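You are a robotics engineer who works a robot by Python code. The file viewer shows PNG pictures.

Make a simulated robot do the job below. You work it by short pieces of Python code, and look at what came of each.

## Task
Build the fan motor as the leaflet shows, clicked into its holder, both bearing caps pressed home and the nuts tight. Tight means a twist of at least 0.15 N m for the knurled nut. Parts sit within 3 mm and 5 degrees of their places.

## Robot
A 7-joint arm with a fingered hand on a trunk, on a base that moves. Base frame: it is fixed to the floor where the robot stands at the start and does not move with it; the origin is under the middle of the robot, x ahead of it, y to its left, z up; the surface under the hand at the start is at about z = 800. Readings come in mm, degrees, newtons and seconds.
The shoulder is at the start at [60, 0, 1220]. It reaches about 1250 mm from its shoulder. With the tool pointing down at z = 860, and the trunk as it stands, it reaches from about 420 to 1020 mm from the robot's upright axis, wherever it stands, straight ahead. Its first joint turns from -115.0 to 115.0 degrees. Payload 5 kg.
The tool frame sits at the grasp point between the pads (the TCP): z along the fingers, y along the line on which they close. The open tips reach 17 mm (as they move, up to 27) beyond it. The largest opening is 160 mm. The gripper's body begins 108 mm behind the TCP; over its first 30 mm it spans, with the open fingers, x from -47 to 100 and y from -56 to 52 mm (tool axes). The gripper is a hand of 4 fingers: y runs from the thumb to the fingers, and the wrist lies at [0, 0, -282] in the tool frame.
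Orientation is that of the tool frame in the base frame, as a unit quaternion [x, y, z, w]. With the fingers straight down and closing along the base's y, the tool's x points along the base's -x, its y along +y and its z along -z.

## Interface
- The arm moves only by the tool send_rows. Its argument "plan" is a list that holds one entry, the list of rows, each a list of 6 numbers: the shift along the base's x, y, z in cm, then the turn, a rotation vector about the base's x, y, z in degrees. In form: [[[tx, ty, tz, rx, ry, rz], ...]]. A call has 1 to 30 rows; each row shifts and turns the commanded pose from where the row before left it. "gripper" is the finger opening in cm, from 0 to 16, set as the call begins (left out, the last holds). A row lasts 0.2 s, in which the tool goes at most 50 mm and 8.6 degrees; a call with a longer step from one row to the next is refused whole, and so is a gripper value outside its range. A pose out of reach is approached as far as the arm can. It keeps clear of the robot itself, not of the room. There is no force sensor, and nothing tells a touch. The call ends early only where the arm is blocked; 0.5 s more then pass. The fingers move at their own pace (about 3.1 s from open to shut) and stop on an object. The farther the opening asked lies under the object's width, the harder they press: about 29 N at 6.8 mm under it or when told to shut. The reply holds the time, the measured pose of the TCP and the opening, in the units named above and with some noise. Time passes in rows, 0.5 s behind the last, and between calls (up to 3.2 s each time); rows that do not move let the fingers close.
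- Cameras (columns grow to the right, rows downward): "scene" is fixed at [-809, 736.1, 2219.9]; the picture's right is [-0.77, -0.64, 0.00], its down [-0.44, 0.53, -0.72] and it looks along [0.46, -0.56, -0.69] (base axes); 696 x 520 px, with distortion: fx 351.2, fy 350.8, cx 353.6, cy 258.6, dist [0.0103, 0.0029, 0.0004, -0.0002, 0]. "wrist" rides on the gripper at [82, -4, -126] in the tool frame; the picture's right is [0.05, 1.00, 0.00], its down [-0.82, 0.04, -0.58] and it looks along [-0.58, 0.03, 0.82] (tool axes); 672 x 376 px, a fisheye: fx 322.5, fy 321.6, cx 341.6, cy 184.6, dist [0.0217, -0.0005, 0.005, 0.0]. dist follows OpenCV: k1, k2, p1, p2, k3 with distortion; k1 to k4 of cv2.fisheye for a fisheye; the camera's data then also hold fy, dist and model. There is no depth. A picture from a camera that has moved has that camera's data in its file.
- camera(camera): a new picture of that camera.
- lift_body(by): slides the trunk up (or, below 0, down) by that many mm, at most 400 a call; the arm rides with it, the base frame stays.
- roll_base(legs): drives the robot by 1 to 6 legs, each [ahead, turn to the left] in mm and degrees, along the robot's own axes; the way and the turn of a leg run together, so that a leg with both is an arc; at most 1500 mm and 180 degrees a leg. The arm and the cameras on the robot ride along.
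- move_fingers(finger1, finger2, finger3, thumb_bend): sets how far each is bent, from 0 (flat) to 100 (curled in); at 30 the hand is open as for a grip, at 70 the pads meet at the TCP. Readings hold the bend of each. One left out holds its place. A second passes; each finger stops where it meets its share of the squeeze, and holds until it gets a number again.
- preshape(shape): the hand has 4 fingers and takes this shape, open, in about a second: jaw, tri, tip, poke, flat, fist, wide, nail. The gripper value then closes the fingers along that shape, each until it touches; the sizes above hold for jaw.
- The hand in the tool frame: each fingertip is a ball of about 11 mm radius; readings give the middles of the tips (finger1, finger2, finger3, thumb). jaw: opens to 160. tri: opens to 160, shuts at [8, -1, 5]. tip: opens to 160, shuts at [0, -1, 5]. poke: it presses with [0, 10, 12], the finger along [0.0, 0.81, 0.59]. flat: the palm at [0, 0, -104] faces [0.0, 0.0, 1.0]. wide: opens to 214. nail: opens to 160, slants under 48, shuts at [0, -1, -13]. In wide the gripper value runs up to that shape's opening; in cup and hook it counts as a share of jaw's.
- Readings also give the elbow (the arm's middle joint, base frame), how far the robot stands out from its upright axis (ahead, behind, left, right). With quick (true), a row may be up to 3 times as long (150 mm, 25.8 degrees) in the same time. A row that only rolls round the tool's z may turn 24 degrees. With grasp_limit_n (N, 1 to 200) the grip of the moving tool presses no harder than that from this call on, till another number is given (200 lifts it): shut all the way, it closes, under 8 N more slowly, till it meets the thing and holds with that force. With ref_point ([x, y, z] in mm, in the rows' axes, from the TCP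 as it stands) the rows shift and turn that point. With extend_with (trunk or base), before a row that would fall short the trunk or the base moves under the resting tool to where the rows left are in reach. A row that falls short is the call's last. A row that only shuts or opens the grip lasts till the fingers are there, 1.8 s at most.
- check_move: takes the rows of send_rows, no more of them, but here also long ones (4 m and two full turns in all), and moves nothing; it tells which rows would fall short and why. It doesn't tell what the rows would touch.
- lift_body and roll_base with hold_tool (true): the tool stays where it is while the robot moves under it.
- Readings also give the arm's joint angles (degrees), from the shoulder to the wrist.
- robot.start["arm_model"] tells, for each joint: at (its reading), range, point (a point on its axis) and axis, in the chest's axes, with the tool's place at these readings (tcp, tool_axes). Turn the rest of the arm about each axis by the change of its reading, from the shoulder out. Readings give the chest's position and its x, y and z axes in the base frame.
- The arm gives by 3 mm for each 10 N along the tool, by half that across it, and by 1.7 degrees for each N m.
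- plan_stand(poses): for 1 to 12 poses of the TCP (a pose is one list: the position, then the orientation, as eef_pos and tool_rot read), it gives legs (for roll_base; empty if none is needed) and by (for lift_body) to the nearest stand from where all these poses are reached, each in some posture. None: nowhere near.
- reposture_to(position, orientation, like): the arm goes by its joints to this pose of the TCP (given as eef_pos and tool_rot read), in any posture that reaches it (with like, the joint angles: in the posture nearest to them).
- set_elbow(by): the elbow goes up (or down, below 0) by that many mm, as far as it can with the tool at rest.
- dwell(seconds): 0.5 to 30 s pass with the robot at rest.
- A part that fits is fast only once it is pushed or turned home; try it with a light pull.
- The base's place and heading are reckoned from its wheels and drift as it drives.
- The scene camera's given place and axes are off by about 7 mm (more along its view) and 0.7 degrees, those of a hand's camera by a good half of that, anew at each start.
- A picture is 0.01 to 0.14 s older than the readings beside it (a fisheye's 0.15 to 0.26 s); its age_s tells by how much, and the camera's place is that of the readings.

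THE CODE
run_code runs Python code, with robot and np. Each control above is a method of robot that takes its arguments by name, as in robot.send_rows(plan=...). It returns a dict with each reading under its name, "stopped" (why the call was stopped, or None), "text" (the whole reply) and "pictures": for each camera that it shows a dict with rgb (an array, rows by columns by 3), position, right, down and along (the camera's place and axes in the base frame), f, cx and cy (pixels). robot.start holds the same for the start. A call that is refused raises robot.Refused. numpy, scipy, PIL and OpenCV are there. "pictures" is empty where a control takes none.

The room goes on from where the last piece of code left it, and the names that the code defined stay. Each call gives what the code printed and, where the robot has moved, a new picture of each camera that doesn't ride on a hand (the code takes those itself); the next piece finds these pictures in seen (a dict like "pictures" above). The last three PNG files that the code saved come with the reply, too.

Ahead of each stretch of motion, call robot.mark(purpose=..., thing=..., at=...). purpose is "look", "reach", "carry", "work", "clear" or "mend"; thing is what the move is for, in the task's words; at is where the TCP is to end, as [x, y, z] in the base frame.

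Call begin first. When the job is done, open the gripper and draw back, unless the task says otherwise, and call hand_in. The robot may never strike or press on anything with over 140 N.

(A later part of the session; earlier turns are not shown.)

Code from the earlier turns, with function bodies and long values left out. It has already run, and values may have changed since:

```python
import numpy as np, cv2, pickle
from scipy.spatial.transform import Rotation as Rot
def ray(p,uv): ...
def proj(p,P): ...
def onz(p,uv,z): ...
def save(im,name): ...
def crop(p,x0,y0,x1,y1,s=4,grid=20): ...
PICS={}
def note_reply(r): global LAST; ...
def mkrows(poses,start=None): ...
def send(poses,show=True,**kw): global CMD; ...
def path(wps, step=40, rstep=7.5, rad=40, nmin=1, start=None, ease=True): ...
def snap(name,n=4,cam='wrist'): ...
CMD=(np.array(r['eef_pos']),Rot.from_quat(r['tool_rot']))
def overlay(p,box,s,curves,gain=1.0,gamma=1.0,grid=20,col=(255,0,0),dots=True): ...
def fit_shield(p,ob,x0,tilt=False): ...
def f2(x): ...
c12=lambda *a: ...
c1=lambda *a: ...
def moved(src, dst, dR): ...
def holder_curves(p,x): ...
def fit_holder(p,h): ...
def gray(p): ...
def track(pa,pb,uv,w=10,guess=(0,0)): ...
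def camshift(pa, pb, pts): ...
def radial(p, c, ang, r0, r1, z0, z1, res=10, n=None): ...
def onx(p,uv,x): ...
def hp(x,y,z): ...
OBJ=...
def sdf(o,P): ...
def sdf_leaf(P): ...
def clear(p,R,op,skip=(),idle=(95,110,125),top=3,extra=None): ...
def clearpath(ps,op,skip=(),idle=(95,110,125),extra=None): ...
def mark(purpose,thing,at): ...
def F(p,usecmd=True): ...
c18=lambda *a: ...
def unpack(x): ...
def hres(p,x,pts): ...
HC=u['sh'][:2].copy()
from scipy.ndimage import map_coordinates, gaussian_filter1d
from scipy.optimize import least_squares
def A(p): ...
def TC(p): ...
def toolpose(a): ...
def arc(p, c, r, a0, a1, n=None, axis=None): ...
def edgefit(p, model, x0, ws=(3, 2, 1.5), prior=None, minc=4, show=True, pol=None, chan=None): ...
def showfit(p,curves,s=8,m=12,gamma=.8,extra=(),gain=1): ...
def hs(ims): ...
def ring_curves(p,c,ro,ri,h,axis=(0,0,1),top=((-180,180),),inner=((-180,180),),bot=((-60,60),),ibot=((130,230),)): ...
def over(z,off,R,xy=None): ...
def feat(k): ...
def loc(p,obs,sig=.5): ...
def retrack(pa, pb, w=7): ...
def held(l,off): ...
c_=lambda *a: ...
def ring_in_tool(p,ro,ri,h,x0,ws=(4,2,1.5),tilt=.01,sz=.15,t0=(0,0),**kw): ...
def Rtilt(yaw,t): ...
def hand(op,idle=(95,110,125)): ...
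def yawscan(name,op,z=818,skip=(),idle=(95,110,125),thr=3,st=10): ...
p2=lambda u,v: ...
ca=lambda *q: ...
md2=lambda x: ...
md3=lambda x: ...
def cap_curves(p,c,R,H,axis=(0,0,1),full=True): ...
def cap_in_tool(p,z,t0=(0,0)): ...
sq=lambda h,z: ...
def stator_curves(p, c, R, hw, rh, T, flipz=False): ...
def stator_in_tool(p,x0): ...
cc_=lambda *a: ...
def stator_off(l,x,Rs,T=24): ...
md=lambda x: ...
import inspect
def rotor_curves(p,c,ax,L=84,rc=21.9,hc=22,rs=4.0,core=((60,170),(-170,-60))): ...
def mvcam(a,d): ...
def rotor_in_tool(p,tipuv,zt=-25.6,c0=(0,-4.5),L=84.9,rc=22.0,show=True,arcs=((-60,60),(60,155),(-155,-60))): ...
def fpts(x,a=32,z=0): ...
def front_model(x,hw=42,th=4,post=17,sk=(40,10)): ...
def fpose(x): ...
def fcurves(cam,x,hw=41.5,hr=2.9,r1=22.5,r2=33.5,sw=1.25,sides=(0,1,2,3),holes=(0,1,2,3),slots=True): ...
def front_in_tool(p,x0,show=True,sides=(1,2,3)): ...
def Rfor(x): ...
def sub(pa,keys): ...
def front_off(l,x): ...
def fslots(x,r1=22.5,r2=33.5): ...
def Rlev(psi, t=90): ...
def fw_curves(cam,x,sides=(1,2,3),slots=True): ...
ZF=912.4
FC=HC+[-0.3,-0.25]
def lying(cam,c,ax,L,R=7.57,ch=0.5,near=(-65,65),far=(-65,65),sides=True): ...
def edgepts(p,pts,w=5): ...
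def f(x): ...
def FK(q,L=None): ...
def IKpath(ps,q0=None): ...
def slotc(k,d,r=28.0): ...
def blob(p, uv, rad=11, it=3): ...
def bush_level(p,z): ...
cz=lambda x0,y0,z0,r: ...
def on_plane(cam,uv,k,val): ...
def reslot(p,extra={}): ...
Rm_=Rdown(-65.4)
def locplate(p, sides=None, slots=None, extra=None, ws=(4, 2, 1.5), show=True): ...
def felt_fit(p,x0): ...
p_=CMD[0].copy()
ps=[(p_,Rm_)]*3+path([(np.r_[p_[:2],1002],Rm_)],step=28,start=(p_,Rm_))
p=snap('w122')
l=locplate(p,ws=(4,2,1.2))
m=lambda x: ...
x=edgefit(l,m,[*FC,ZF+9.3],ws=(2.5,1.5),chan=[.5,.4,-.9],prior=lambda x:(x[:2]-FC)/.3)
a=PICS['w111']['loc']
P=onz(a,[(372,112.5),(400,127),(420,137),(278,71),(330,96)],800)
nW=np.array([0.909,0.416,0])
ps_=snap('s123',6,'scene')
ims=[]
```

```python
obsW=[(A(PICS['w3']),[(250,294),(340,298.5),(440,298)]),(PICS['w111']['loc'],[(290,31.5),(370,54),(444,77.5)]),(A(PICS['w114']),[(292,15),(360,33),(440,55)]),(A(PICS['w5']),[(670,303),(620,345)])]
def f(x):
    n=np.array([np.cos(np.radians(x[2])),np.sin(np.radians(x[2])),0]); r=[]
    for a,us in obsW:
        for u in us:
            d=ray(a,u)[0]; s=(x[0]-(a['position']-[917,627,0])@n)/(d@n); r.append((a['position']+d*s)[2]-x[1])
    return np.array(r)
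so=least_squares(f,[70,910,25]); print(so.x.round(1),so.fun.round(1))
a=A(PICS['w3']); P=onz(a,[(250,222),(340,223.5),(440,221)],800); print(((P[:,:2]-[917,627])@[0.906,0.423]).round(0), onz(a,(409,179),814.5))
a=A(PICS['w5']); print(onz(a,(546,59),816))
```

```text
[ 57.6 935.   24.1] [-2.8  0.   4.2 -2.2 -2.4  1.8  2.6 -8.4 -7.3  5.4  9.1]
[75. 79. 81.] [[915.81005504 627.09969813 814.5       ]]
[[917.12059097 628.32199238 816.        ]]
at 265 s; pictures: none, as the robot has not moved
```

```python
def vedge(p,u,v,w=7,sign=1):
    g=np.sqrt(gray(p)); s=np.arange(-w,w+.01,.1); val=np.mean([map_coordinates(g,[v+s,u+du+0*s],order=1) for du in(-.5,0,.5)],0); d=gaussian_filter1d(val,8,order=1)*sign; return (u,v+s[np.argmax(d)])
obsW=[]
for n,us,sg_ in(('w3',[(215,291),(250,294),(300,297),(340,298.5),(400,298.5),(440,298),(650,276),(60,272)],-1),('w4',[(250,294),(300,297),(340,298.5),(400,298.5),(440,298)],-1),
             ('w111',[(295,32.5),(330,42),(370,54),(410,66),(440,76)],1),('w112',[(295,26),(330,36),(370,47),(410,59),(440,69)],1),('w114',[(295,16),(330,24),(360,33),(400,43),(438,54)],1)):
    a=PICS[n].get('loc') or A(PICS[n]); E=[vedge(PICS[n],u,v,7,sg_) for u,v in us]; print(n,np.round(E,1).tolist()); obsW.append((a,E))
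so=least_squares(f,[70,910,25],loss='soft_l1'); print(so.x.round(1),so.fun.round(1))
save(hs([crop(PICS['w5'],560,260,672,376,5,20),crop(PICS['w6'],560,260,672,376,5,20)]),'a.png')
# mullion
sc=ps_; n=np.array([np.cos(np.radians(24.6)),np.sin(np.radians(24.6)),0])
for cam,uv in((PICS['w111']['loc'],(492,22)),(PICS['w111']['loc'],(524,33)),(sc,(111,244)),(sc,(120,238))):
    d=ray(cam,uv)[0]; s=(so.x[0]-(cam['position']-[917,627,0])@n)/(d@n); P=cam['position']+d*s; print(P.round(0),'along wall from cap',((P-[917,627,0])@[-0.416,0.909,0]).round(0))
```

```text
w3 [[215.0, 294.0], [250.0, 296.3], [300.0, 298.0], [340.0, 297.9], [400.0, 296.3], [440.0, 293.8], [650.0, 280.8], [60.0, 274.4]]
w4 [[250.0, 294.7], [300.0, 296.6], [340.0, 296.5], [400.0, 294.9], [440.0, 292.3]]
w111 [[295.0, 32.6], [330.0, 41.6], [370.0, 53.4], [410.0, 66.0], [440.0, 76.5]]
w112 [[295.0, 27.0], [330.0, 35.2], [370.0, 45.9], [410.0, 57.9], [440.0, 67.8]]
w114 [[295.0, 15.9], [330.0, 22.6], [360.0, 29.1], [400.0, 39.0], [438.0, 49.4]]
[ 51.9 936.9  24.7] [ 0.4  0.6  0.8  0.6  1.   1.2 30.4  0.4 -1.8 -1.3 -1.5 -1.1 -1.2 -0.5 -0.5 -0.9 -0.1  0.3 -0.4 -0.6 -0.7 -0.5 -0.3  1.6  0.6  0.3  0.3  1.1]
[1037.  490. 1057.] along wall from cap -174.0
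[1060.  439. 1054.] along wall from cap -230.0
[1039.  486. 1013.] along wall from cap -179.0
[1063.  432. 1006.] along wall from cap -238.0
at 265 s; pictures: a.png
```

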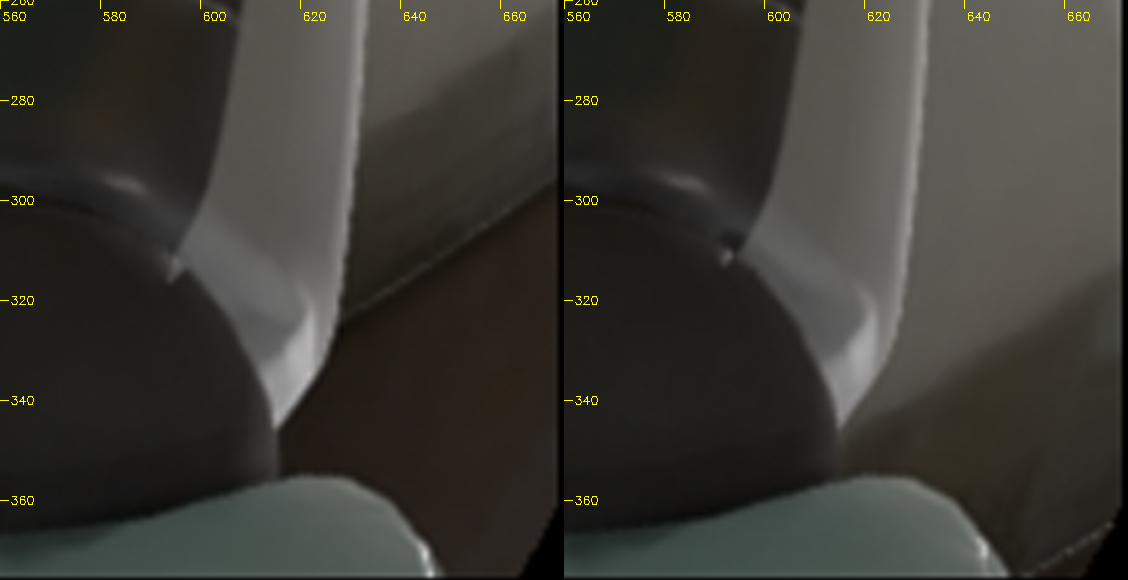

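```python
nW=np.array([0.909,0.416]); cW=np.array([917,627.])
OBJ['frame']=(*(cW+nW*(52+100)),100,900,24.6,936,1010); OBJ['wall']=(*(cW+nW*(78+100)),100,900,24.6,700,2500)
OBJ['mullion']=(*(cW+nW*(52+100)+np.array([-0.416,0.909])*-205),100,32,24.6,936,2500)
Rc=Rlev(204.6,-12); print(Rc.as_matrix().round(2))
CAPB=np.array([916.7,627.7])
g=np.r_[CAPB,809.5]-Rc.apply([0,-1.4,0]); print(clear(g,Rc,42,skip=('capB',),idle=(100,125),top=5))
tgc=g+Rc.apply([0,0,-42])
wps=[(np.array([735,330,1012]),Rlev(140,-3)),(np.array([860,570,930]),Rlev(198,-12)),(tgc,Rc)]
ps=path(wps,step=45,rstep=8,rad=70); print(len(ps),clearpath(ps,42,idle=(125,)))
for q,er,pts in IKpath(ps)[::3]: print(q.round(0),round(er,1),'elbow',pts[3].round(0),'wrist',pts[5].round(0))
print(robot.check_move(plan=[mkrows(ps+[(g,Rc)])])['text'])
```

```text
[[-0.89 -0.42  0.19]
 [-0.41  0.91  0.09]
 [-0.21  0.   -0.98]]
[(26.8, 'frame'), (37.1, 'wall'), (50.3, 'nutD'), (92.2, 'tray'), (123.2, 'mullion')]
14 [(27.5, 'shaft'), (29.3, 'capB'), (32.8, 'frame'), (37.5, 'leaflet'), (49.5, 'wall')]
[ 29.  26.   1. 121.  -2.  33. -14.] 0.0 elbow [ 438.  147. 1648.] wrist [ 717.  216. 1285.]
[ 20.  31.   5. 112. -10.  36. -19.] 0.0 elbow [ 456.  198. 1627.] wrist [ 730.  348. 1286.]
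[ 16.  39.   9. 102. -18.  35. -30.] 0.0 elbow [ 497.  241. 1582.] wrist [ 756.  441. 1255.]
[ 15.  49.  14.  89. -25.  35. -46.] 0.0 elbow [ 540.  277. 1519.] wrist [ 790.  523. 1218.]
[ 13.  63.  17.  71. -28.  39. -58.] 0.0 elbow [ 588.  316. 1413.] wrist [ 844.  591. 1143.]
every row is in reach
fingertips at the last pose, as now bent (base frame): [[834.0, 730.0, 816.0], [900.0, 658.0, 820.0], [888.0, 754.0, 829.0], [928.0, 598.0, 822.0]]
at 265 s; pictures: scene
```

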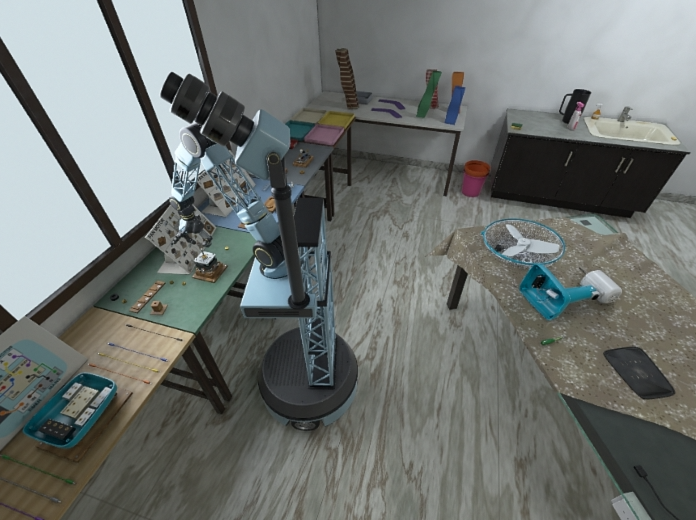

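```python
print(onz(A(PICS['w89']),(193,52),803),onz(A(PICS['w3']),[(535,38),(610,55),(612,200),(650,75)],800).round(0))
mark('reach','bearing cap',g)
r=send(ps+[ps[-1]]*2)
p=snap('w124'); save(crop(p,0,0,672,376,2,50),'a.png')
a=A(p); e,Rt=toolpose(a); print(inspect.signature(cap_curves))
m=lambda x:cap_curves(a,[x[0],x[1],x[2]],18.8,14.5)
save(showfit(a,m([*CAPB,814.5]),8,gamma=.6),'b.png')
```

```text
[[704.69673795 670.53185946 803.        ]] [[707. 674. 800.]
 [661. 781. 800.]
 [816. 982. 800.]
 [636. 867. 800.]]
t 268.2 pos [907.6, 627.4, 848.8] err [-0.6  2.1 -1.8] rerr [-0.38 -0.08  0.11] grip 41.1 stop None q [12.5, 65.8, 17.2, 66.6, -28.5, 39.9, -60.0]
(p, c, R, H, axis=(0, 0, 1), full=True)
at 268 s; pictures: scene, a.png, b.png
```

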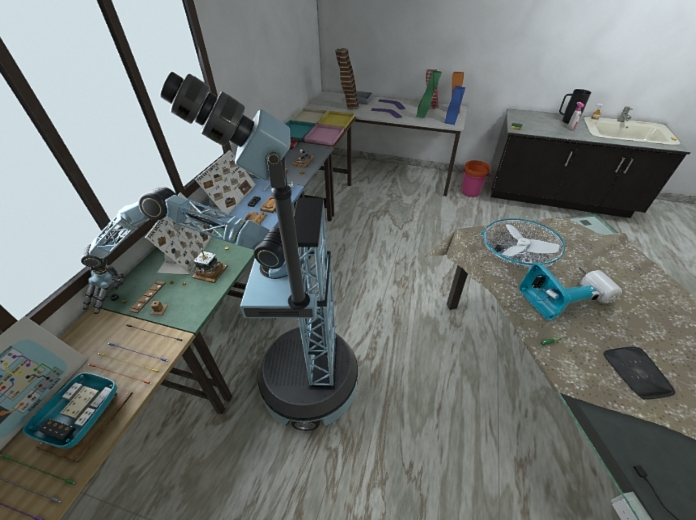

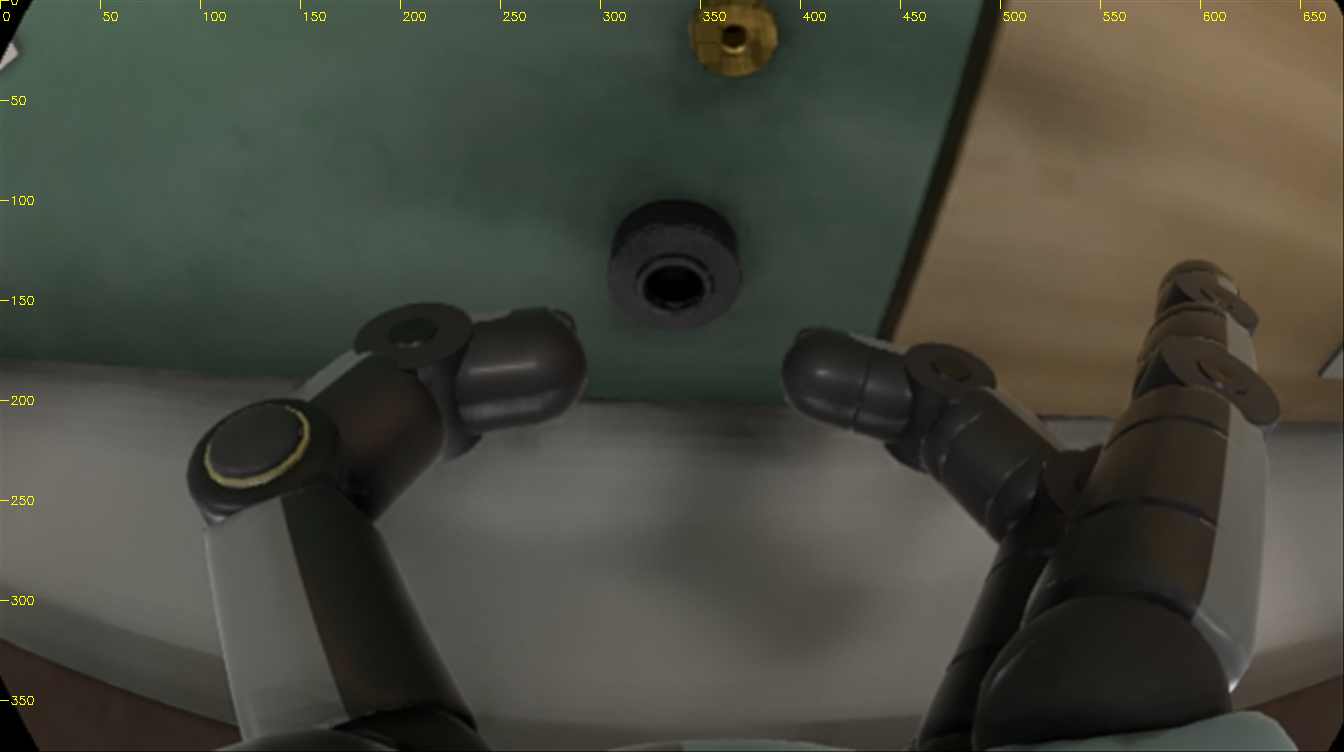

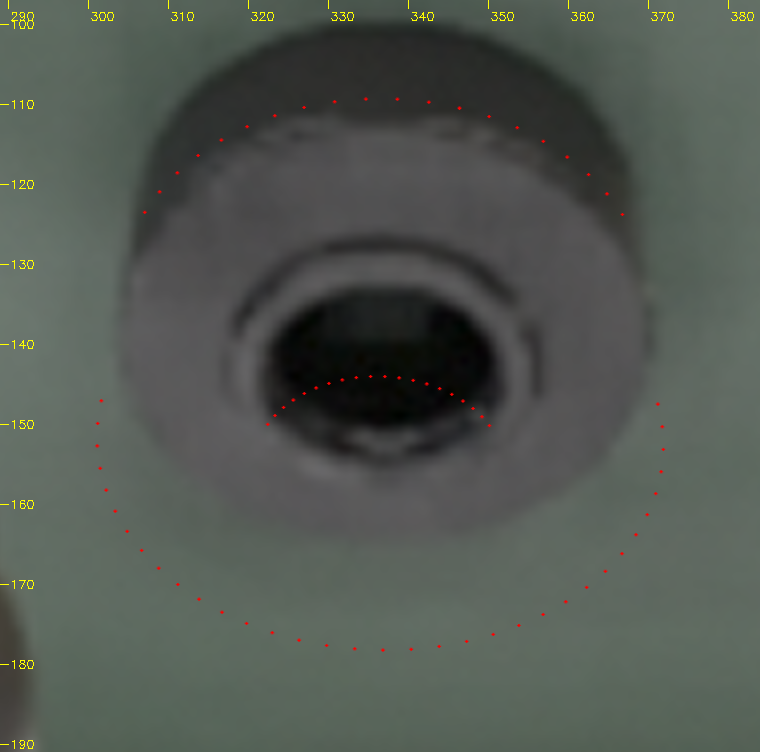

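```python
def capc(cam,c,ax=(0,0,1),far=((100,180),(-180,-100)),R=18.8,H=14.5):
    c=np.array(c,float); ax=np.array(ax,float)/np.linalg.norm(ax)
    return [arc(cam,c,R,-70,70,axis=ax)]+[arc(cam,c+ax*H,R,*t,axis=ax) for t in far]+[arc(cam,c+ax*(H+1.5),8.3,-65,65,axis=ax)]
m=lambda x:capc(a,x)
x=edgefit(a,m,[*CAPB,800],ws=(4,2,1.5),minc=2,prior=lambda x:np.array([(x[2]-800)/1.]))
save(showfit(a,m(x),8,gamma=.6),'b.png'); print(e)
xc=x.copy(); gp=np.r_[xc[:2],xc[2]+9.5]; off=Rt.inv().apply(gp-e); print(off)
```

```text
fit [918.54 628.51 801.86] sd [0.22 0.12 0.33] used 68/70 rms 0.50
[908.16556929 626.21114145 849.30839409]
[-2.25880698 -2.04315405 39.29390778]
at 268 s; pictures: b.png
```

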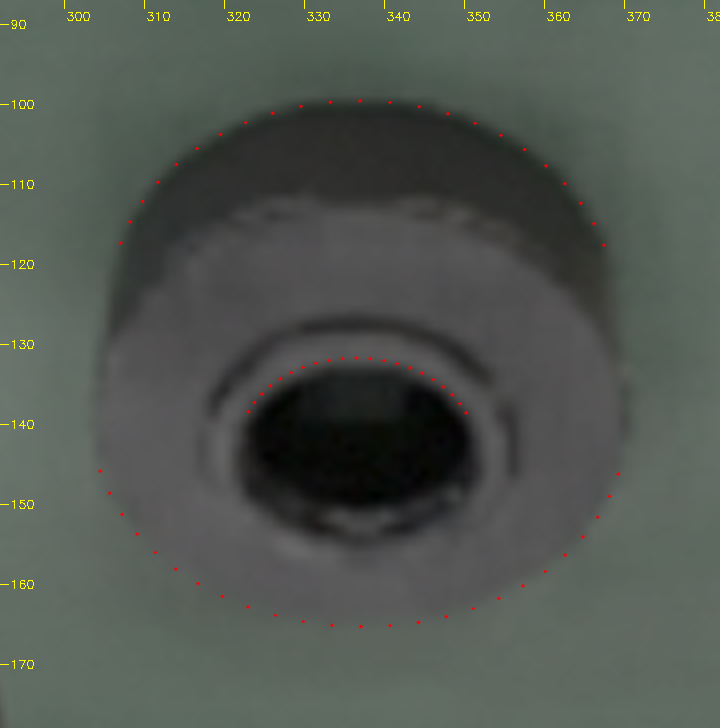

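```python
xc=edgefit(a,m,xc,ws=(2,1.5),minc=2,prior=lambda x:np.array([(x[2]-801.2)/.05]))
top=np.r_[xc[:2],xc[2]+14.5]; tg=top-Rc.apply([0.8,-1.4,-5])-(e-CMD[0]); print(tg,clear(tg,Rc,42,skip=('capB',),idle=(100,125)))
ps=path([(tg,Rc)],step=14); r=send(ps+[ps[-1]])
p=snap('w125'); t=TC(p); up=Rc.inv().apply([0,0,1])
m=lambda x:capc(t,x,up)
x=edgefit(t,m,np.array([0.8,-1.4,-5])-up*14.5,ws=(4,2,1.5),minc=2); print('top',x+up*14.5); x125=x
save(hs([showfit(t,m(x),7,gamma=.6),crop(p,250,100,430,230,4,10)]),'a.png')
```

```text
fit [918.59 628.56 801.73] sd [0.21 0.12 0.31] used 69/70 rms 0.61
[919.67340848 629.72159682 812.77519977] [(23.2, 'frame'), (33.5, 'wall'), (53.9, 'nutD')]
t 269.4 pos [919.9, 630.0, 812.2] err [ 0.2  0.3 -0.6] rerr [-0.24 -0.16  0.11] grip 41.1 stop None q [12.1, 70.2, 16.9, 62.2, -28.6, 39.7, -60.8]
fit [ 4.88 -0.58  9.49] sd [0.12 0.05 0.21] used 58/70 rms 0.61
top [ 1.86685182 -0.58082904 -4.69341149]
at 269 s; pictures: scene, a.png
```

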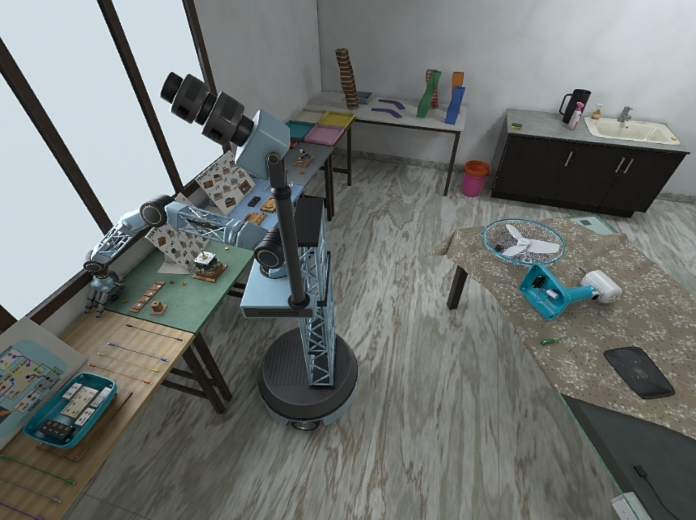

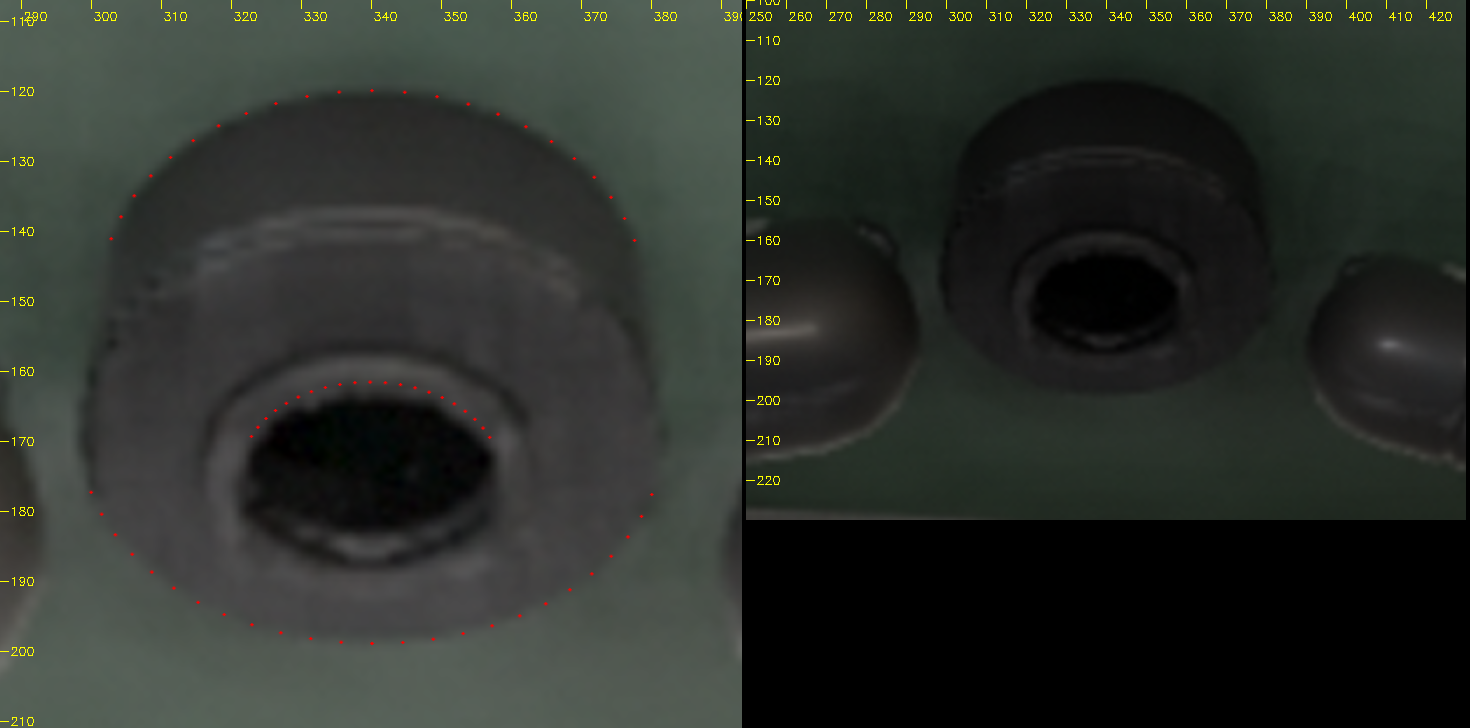

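```python
tg=CMD[0]+Rc.apply([0.8,0.6,0.4])
r=send([(tg,Rc)],show=False)
r=send([(tg,Rc)]*4,gripper=0,grasp_limit_n=7)
mark('carry','bearing cap',[HC[0],HC[1],923])
r=send([(tg+[-0.2*d*0.909,-0.2*d*0.416,d],Rc) for d in(4,11,21,32,40,40)],gripper=0,grasp_limit_n=12)
p=snap('w126'); t=TC(p); print(LAST['fingertips'])
def cap_fit(p,x0,far=((135,180),(-180,-135))):
    t=TC(p)
    def ax_(x): return Rot.from_rotvec([x[3],x[4],0],degrees=True).apply(up)
    m=lambda x:[c for i,c in enumerate(capc(t,x[:3],ax_(x),far)) if i!=3]+[arc(t,x[:3]+ax_(x)*16,8.3,-180,180,axis=ax_(x)),arc(t,x[:3]+ax_(x)*14.5,18.3,-45,45,axis=ax_(x))]
    x=edgefit(t,m,x0,ws=(3,2,1.5),minc=2,prior=lambda x:np.array([(x[2]-x0[2])/.4,x[3]/2,x[4]/3])); return x,ax_(x),showfit(t,m(x),7,gamma=.6)
xr,axr,im0=cap_fit(PICS['w125'],np.r_[x125,0,0]); xk,axk,im=cap_fit(p,np.r_[x125+[-0.9,-0.8,-0.4],0,0]); save(hs([im0,im]),'a.png')
```

```text
t 271.8 pos [919.0, 631.7, 812.7] err [0.2 1.7 0.5] rerr [0.27 0.2  0.04] grip 29.2 stop None q [12.4, 70.1, 17.3, 62.4, -28.3, 39.5, -61.0]
t 273.4 pos [911.3, 628.1, 850.9] err [-0.2  1.5 -1.3] rerr [-0.16 -0.03  0.13] grip 28.0 stop None q [13.0, 66.3, 18.3, 65.6, -29.6, 40.8, -59.7]
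[[30.4, 96.6, 3.6], [0.3, 24.0, -12.3], [-30.8, 95.2, 3.7], [0.1, -28.4, -13.2]]
fit [ 6.72 -0.73  6.6   0.09  3.68] sd [0.24 0.15 0.33 0.58 0.34] used 104/112 rms 0.49
fit [ 6.49 -0.82  7.16  0.57  0.69] sd [0.19 0.12 0.27 0.47 0.34] used 100/112 rms 0.69
at 273 s; pictures: scene, a.png
```

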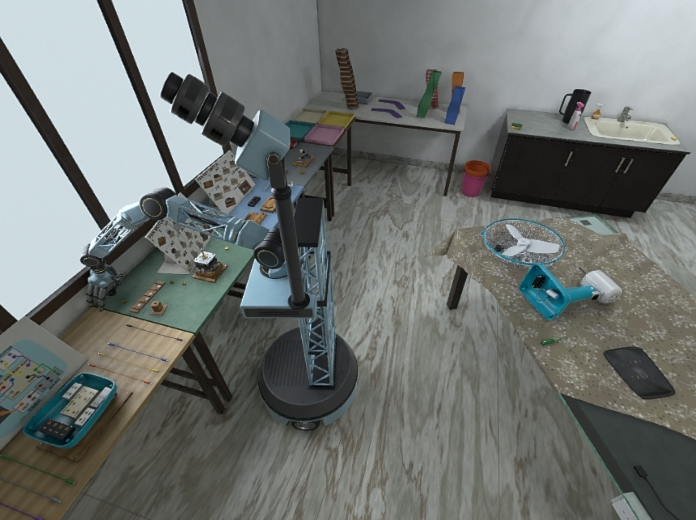

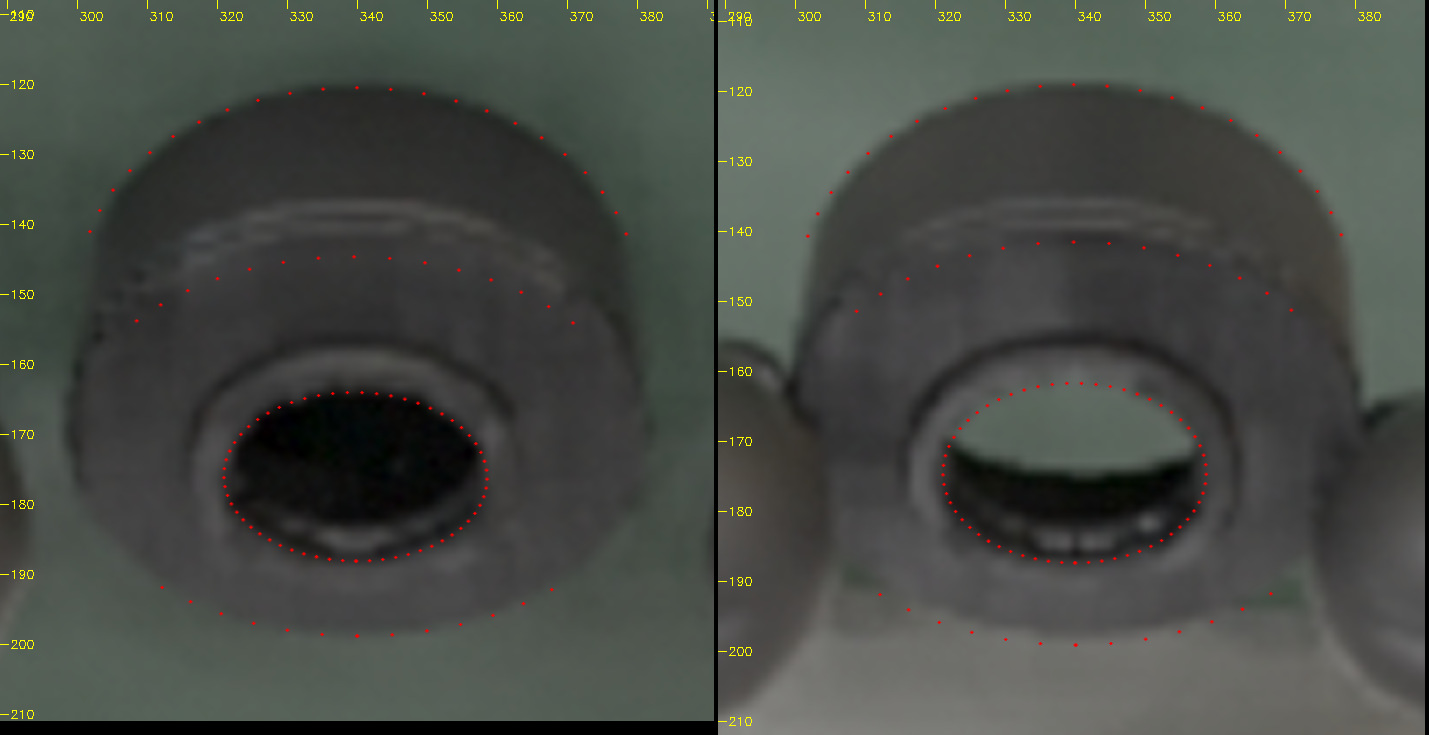

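```python
OBJ.pop('capB',None)
CB=np.array([5.1,-0.7,10.2])
Rn=Rlev(114.6,-12)
tgh=np.r_[FC,989]-Rn.apply(CB)-np.array([0.2,1.0,-0.5]); print(tgh)
exc=np.array([[*(CB+up*7+12*np.array([np.cos(k),np.sin(k),0])),7.5] for k in np.arange(0,6.28,.5)])
wps=[(np.array([855,570,935]),Rlev(198,-12)),(np.array([735,320,1018]),Rlev(135,-12)),(np.r_[tgh[:2],1012],Rn),(tgh,Rn)]
ps=path(wps,step=42,rstep=7.5,rad=60); print(len(ps),clearpath(ps,29,idle=(95,),extra=exc))
print(clear(np.r_[FC,ZF]-Rn.apply(CB),Rn,29,skip=('shaft','fseat','fplate'),idle=(95,125),top=5)); print(robot.check_move(plan=[mkrows(ps)])['text'])
r=send(ps+[ps[-1]]*2)
p=snap('w127'); save(crop(p,240,0,440,230,5,10),'a.png')
```

```text
[ 714.52627494  190.27758821 1000.53745515]
16 [(9.5, 'shaft'), (37.9, 'frame'), (46.3, 'leaflet'), (46.7, 'nutD'), (53.2, 'wall')]
[(17.1, 'coil'), (17.5, 'stud1'), (18.0, 'stud0'), (19.8, 'stud3'), (19.9, 'stud2')]
every row is in reach
fingertips at the last pose, as now bent (base frame): [[790.0, 259.0, 989.0], [735.0, 204.0, 1011.0], [813.0, 204.0, 1001.0], [687.0, 182.0, 1012.0]]
t 277.1 pos [713.8, 192.5, 999.1] err [-0.7  2.2 -1.4] rerr [-0.28 -0.09  0.13] grip 27.8 stop None q [12.7, 26.5, -13.0, 123.4, -12.9, 29.5, 3.1]
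at 277 s; pictures: scene, a.png
```

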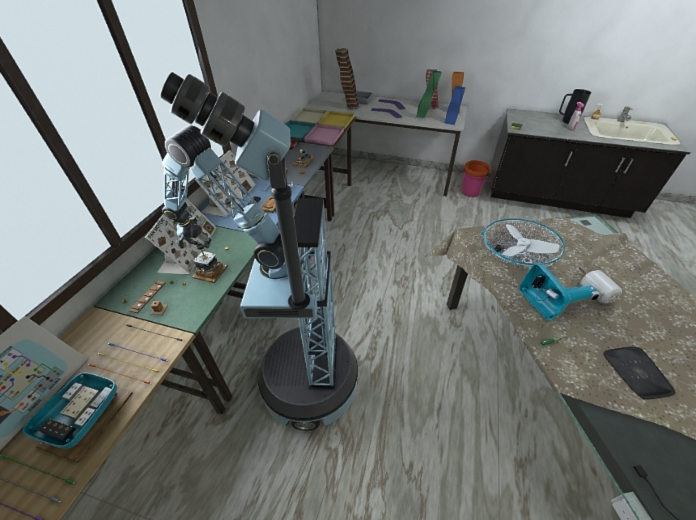

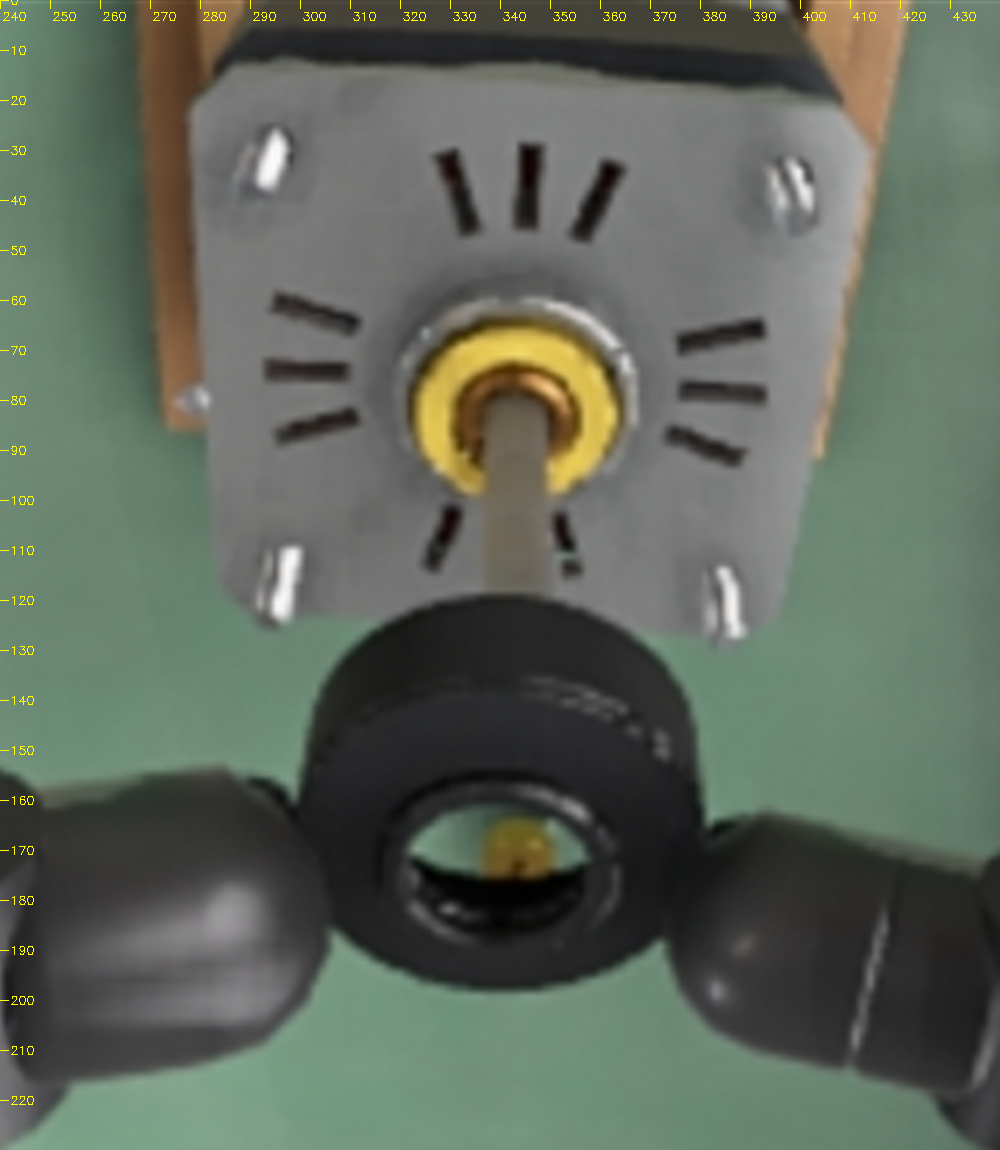

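```python
CAPO=[(CB+up*h,19.5) for h in(0,7,14)]
l=locplate(p,extra=CAPO,ws=(5,2,1.2)); save(overlay(p,(260,0,430,140),6,[proj(l,c) for c in p['curves']]+[proj(l,arc(l,[*FC,ZF+7],15.75,-130,130))],gamma=.8,grid=10),'a.png')
def cap_fit(p,x0,far=((135,180),(-180,-135)),sz=.3,st=3):
    t=TC(p)
    def ax_(x): return Rot.from_rotvec([x[3],x[4],0],degrees=True).apply(up)
    m=lambda x:capc(t,x[:3],ax_(x),far)[:3]+[arc(t,x[:3]+ax_(x)*15.3,8.3,-65,65,axis=ax_(x)),arc(t,x[:3],16.2,160,200,axis=ax_(x))][:1]
    x=edgefit(t,m,x0,ws=(3,2,1.5),minc=2,prior=lambda x:np.array([(x[2]-x0[2])/sz,x[3]/2,x[4]/st])); return x,ax_(x),showfit(t,m(x),7,gamma=.6)
xr,axr,im0=cap_fit(PICS['w125'],np.r_[x125,0,0],sz=.05); xk,axk,im=cap_fit(p,np.r_[CB,0,0],sz=.05); save(hs([im0,im]),'b.png')
q=held(l,xk[:3]); print('from seat',(q[:2]-FC).round(2),'lean',np.degrees(toolpose(l)[1].apply(axk)[:2]).round(2))
```

```text
fit [-0.96  0.02 -0.04 -0.02 -0.09  0.03] sd [0.32 0.31 0.31 0.17 0.2  0.09] used 76/80 rms 0.40
fit [ 4.96 -0.59  9.48  0.34  0.63] sd [0.06 0.09 0.05 0.69 0.32] used 44/58 rms 0.51
fit [ 4.85 -0.6  10.2   1.3  -0.56] sd [0.07 0.09 0.05 0.47 0.25] used 56/58 rms 0.45
held point [711.43 193.69 988.46] from axis [-1.76 -0.16] in holder axes [-1.67  0.59] tilt [-5.2  11.09]
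from seat [-1.46  0.09] lean [0.71 1.32]
at 277 s; pictures: a.png, b.png
```

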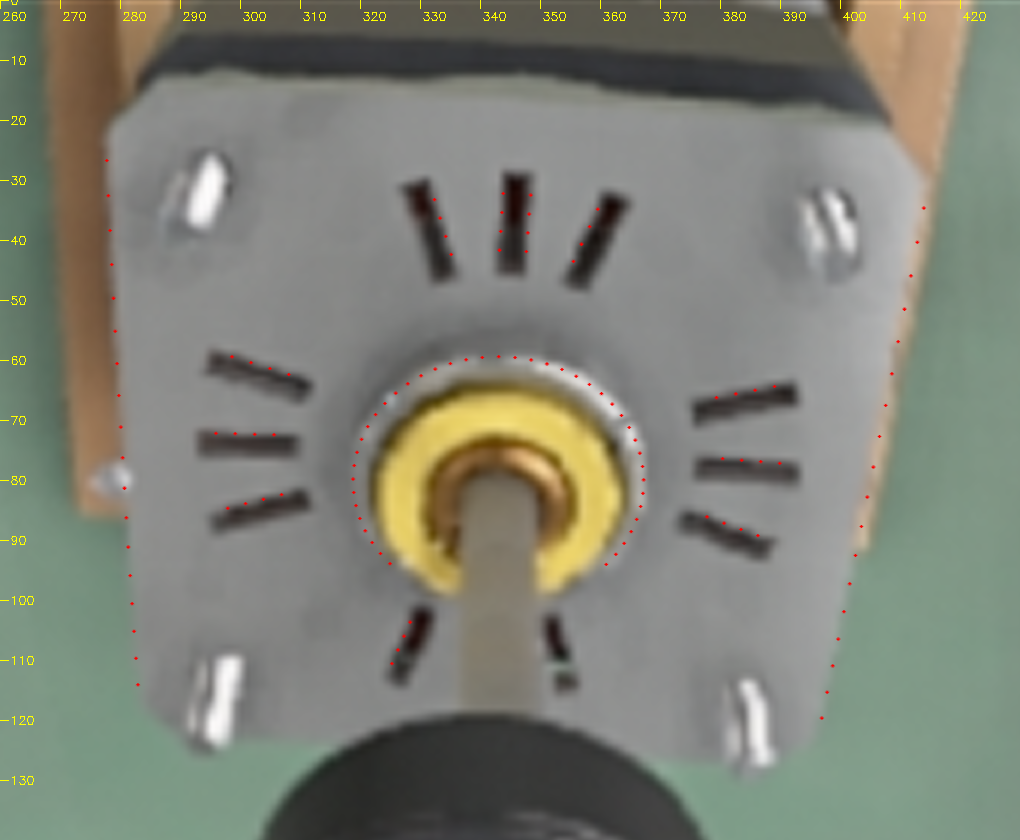

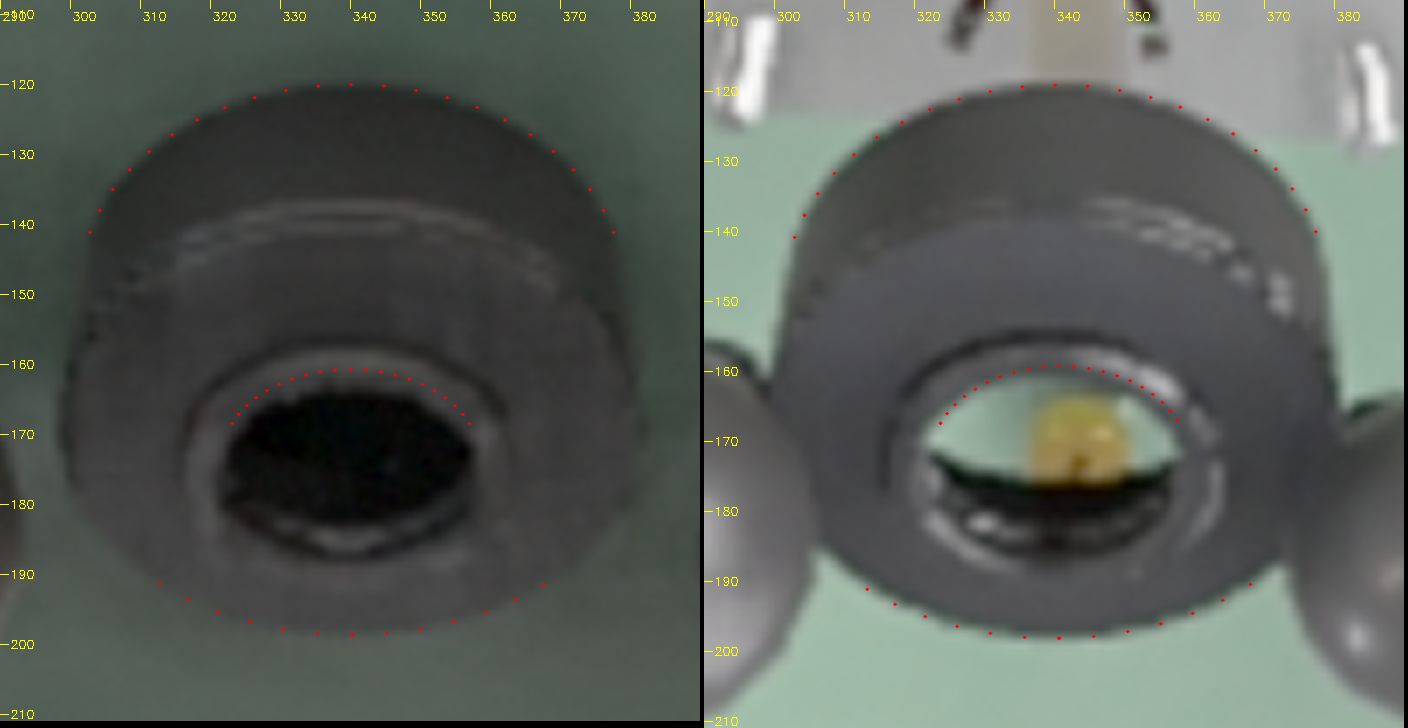

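```python
tg=CMD[0]+[1.0,-0.05,-64]
ps=path([(np.r_[tg[:2],990],Rn),(tg,Rn)],step=14,rad=4); r=send(ps+[ps[-1]])
p=snap('w128'); l=locplate(p,extra=CAPO,ws=(5,2,1.2)); save(overlay(p,(240,30,440,230),6,[proj(l,c) for c in p['curves']]+[proj(l,arc(l,[*FC,ZF+7],15.75,-60,60))],gamma=.8,grid=10),'a.png')
xk,axk,im=cap_fit(p,xk,far=((135,160),(-160,-135)),sz=.05); q=held(l,xk[:3]); print('from seat',(q[:2]-FC).round(2),'lean',np.degrees(toolpose(l)[1].apply(axk)[:2]).round(2))
```

```text
t 278.9 pos [714.9, 191.7, 936.0] err [-0.6  1.5 -0.5] rerr [-0.25 -0.25  0.14] grip 27.8 stop None q [12.5, 33.5, -13.3, 123.7, -12.9, 22.4, 4.5]
fit [-1.32 -0.71 -0.97 -0.06  0.08  0.03] sd [0.1  0.14 0.15 0.17 0.14 0.08] used 67/67 rms 0.27
fit [ 4.87 -0.5  10.22  0.38 -0.92] sd [0.08 0.09 0.05 0.47 0.31] used 47/52 rms 0.45
held point [712.43 192.65 923.78] from axis [-0.76 -1.19] in holder axes [-1.19 -0.77] tilt [-5.14 11.11]
from seat [-0.46 -0.94] lean [-0.18  1.3 ]
at 279 s; pictures: scene, a.png
```

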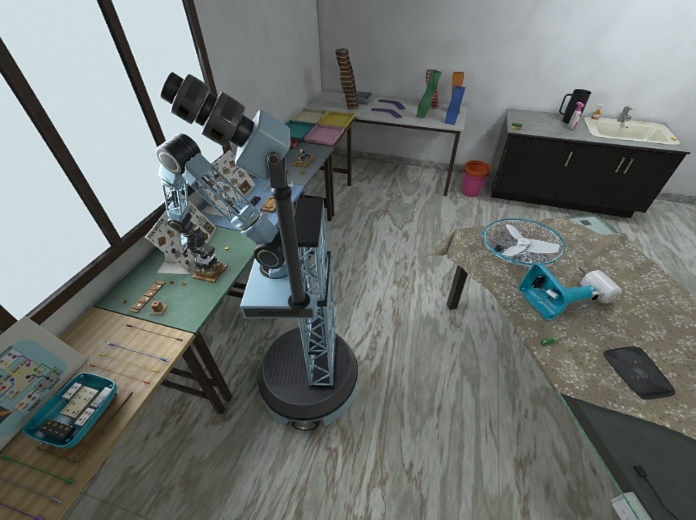

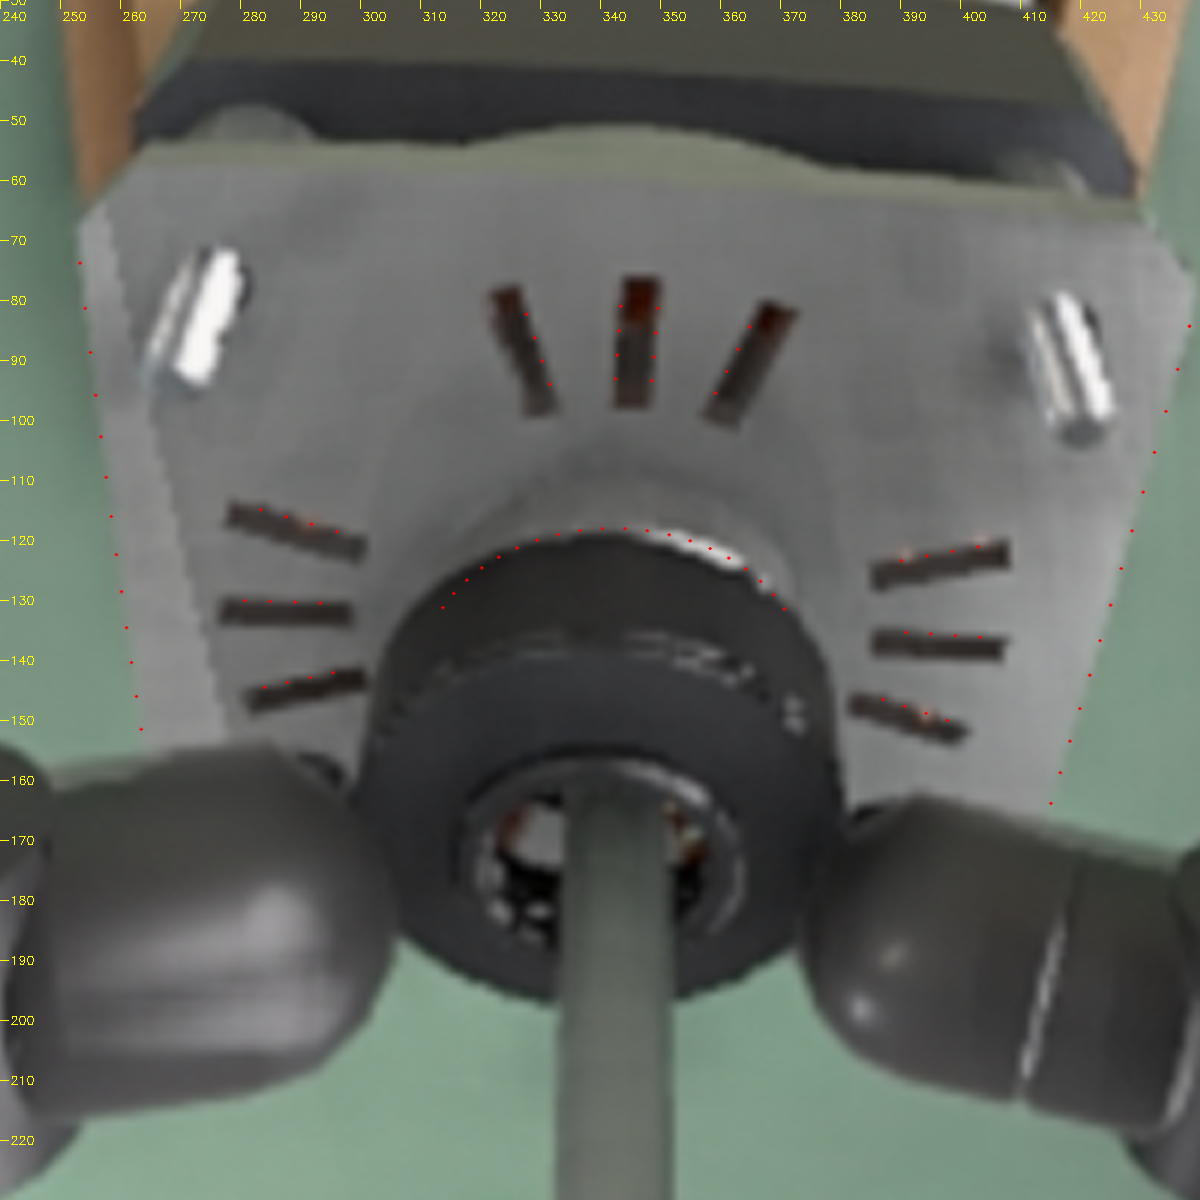

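```python
p_=CMD[0]+[0.35,0.7,0]
r=send([(p_+[0,0,-d],Rn) for d in(1,3,5,7.5,7.5)])
p=snap('w129'); l=locplate(p,extra=CAPO,ws=(5,2,1.2)); save(crop(p,270,90,410,220,8,10),'a.png')
xk,axk,im=cap_fit(p,xk,far=((135,160),(-160,-135)),sz=.05); q=held(l,xk[:3]); print('from seat',(q[:2]-FC).round(2),'lean',np.degrees(toolpose(l)[1].apply(axk)[:2]).round(2))
for n in ['w%d'%i for i in range(46,54)]:
    q=PICS[n]; print(n,q['cmd'][0].round(1),q['reply']['eef_pos'],q['reply']['grip_width'])
```

```text
t 280.2 pos [716.3, 193.5, 926.7] err [ 0.4  2.6 -2.3] rerr [-0.25 -0.25  0.14] grip 27.8 stop None q [12.4, 34.4, -13.3, 123.6, -12.9, 21.7, 4.7]
fit [-1.57 -0.15  0.67  0.01  0.19 -0.01] sd [0.08 0.13 0.14 0.16 0.17 0.1 ] used 55/55 rms 0.23
fit [ 4.77 -0.59 10.22  1.37 -1.39] sd [0.08 0.09 0.05 0.52 0.33] used 46/52 rms 0.44
held point [712.95 194.21 917.09] from axis [-0.25  0.37] in holder axes [-0.07  0.44] tilt [-4.99 11.08]
from seat [0.05 0.62] lean [0.64 2.09]
w46 [622.  283.8 845.1] [622.8, 283.9, 844.5] 28.0
w47 [713.3 192.9 867.9] [713.1, 193.3, 866.6] 28.0
w48 [713.4 191.6 863.3] [713.6, 193.9, 862.4] 28.0
w49 [713.2 191.7 855. ] [713.9, 193.9, 856.1] 28.0
w50 [713.4 192.  849. ] [713.1, 193.7, 853.0] 28.8
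w51 [713.4 192.  845.5] [713.3, 193.1, 852.3] 29.9
w52 [713.4 192.  856. ] [712.9, 192.7, 854.4] 26.7
w53 [713.4 192.  857.7] [713.2, 193.4, 855.4] 25.0
at 280 s; pictures: scene, a.png
```

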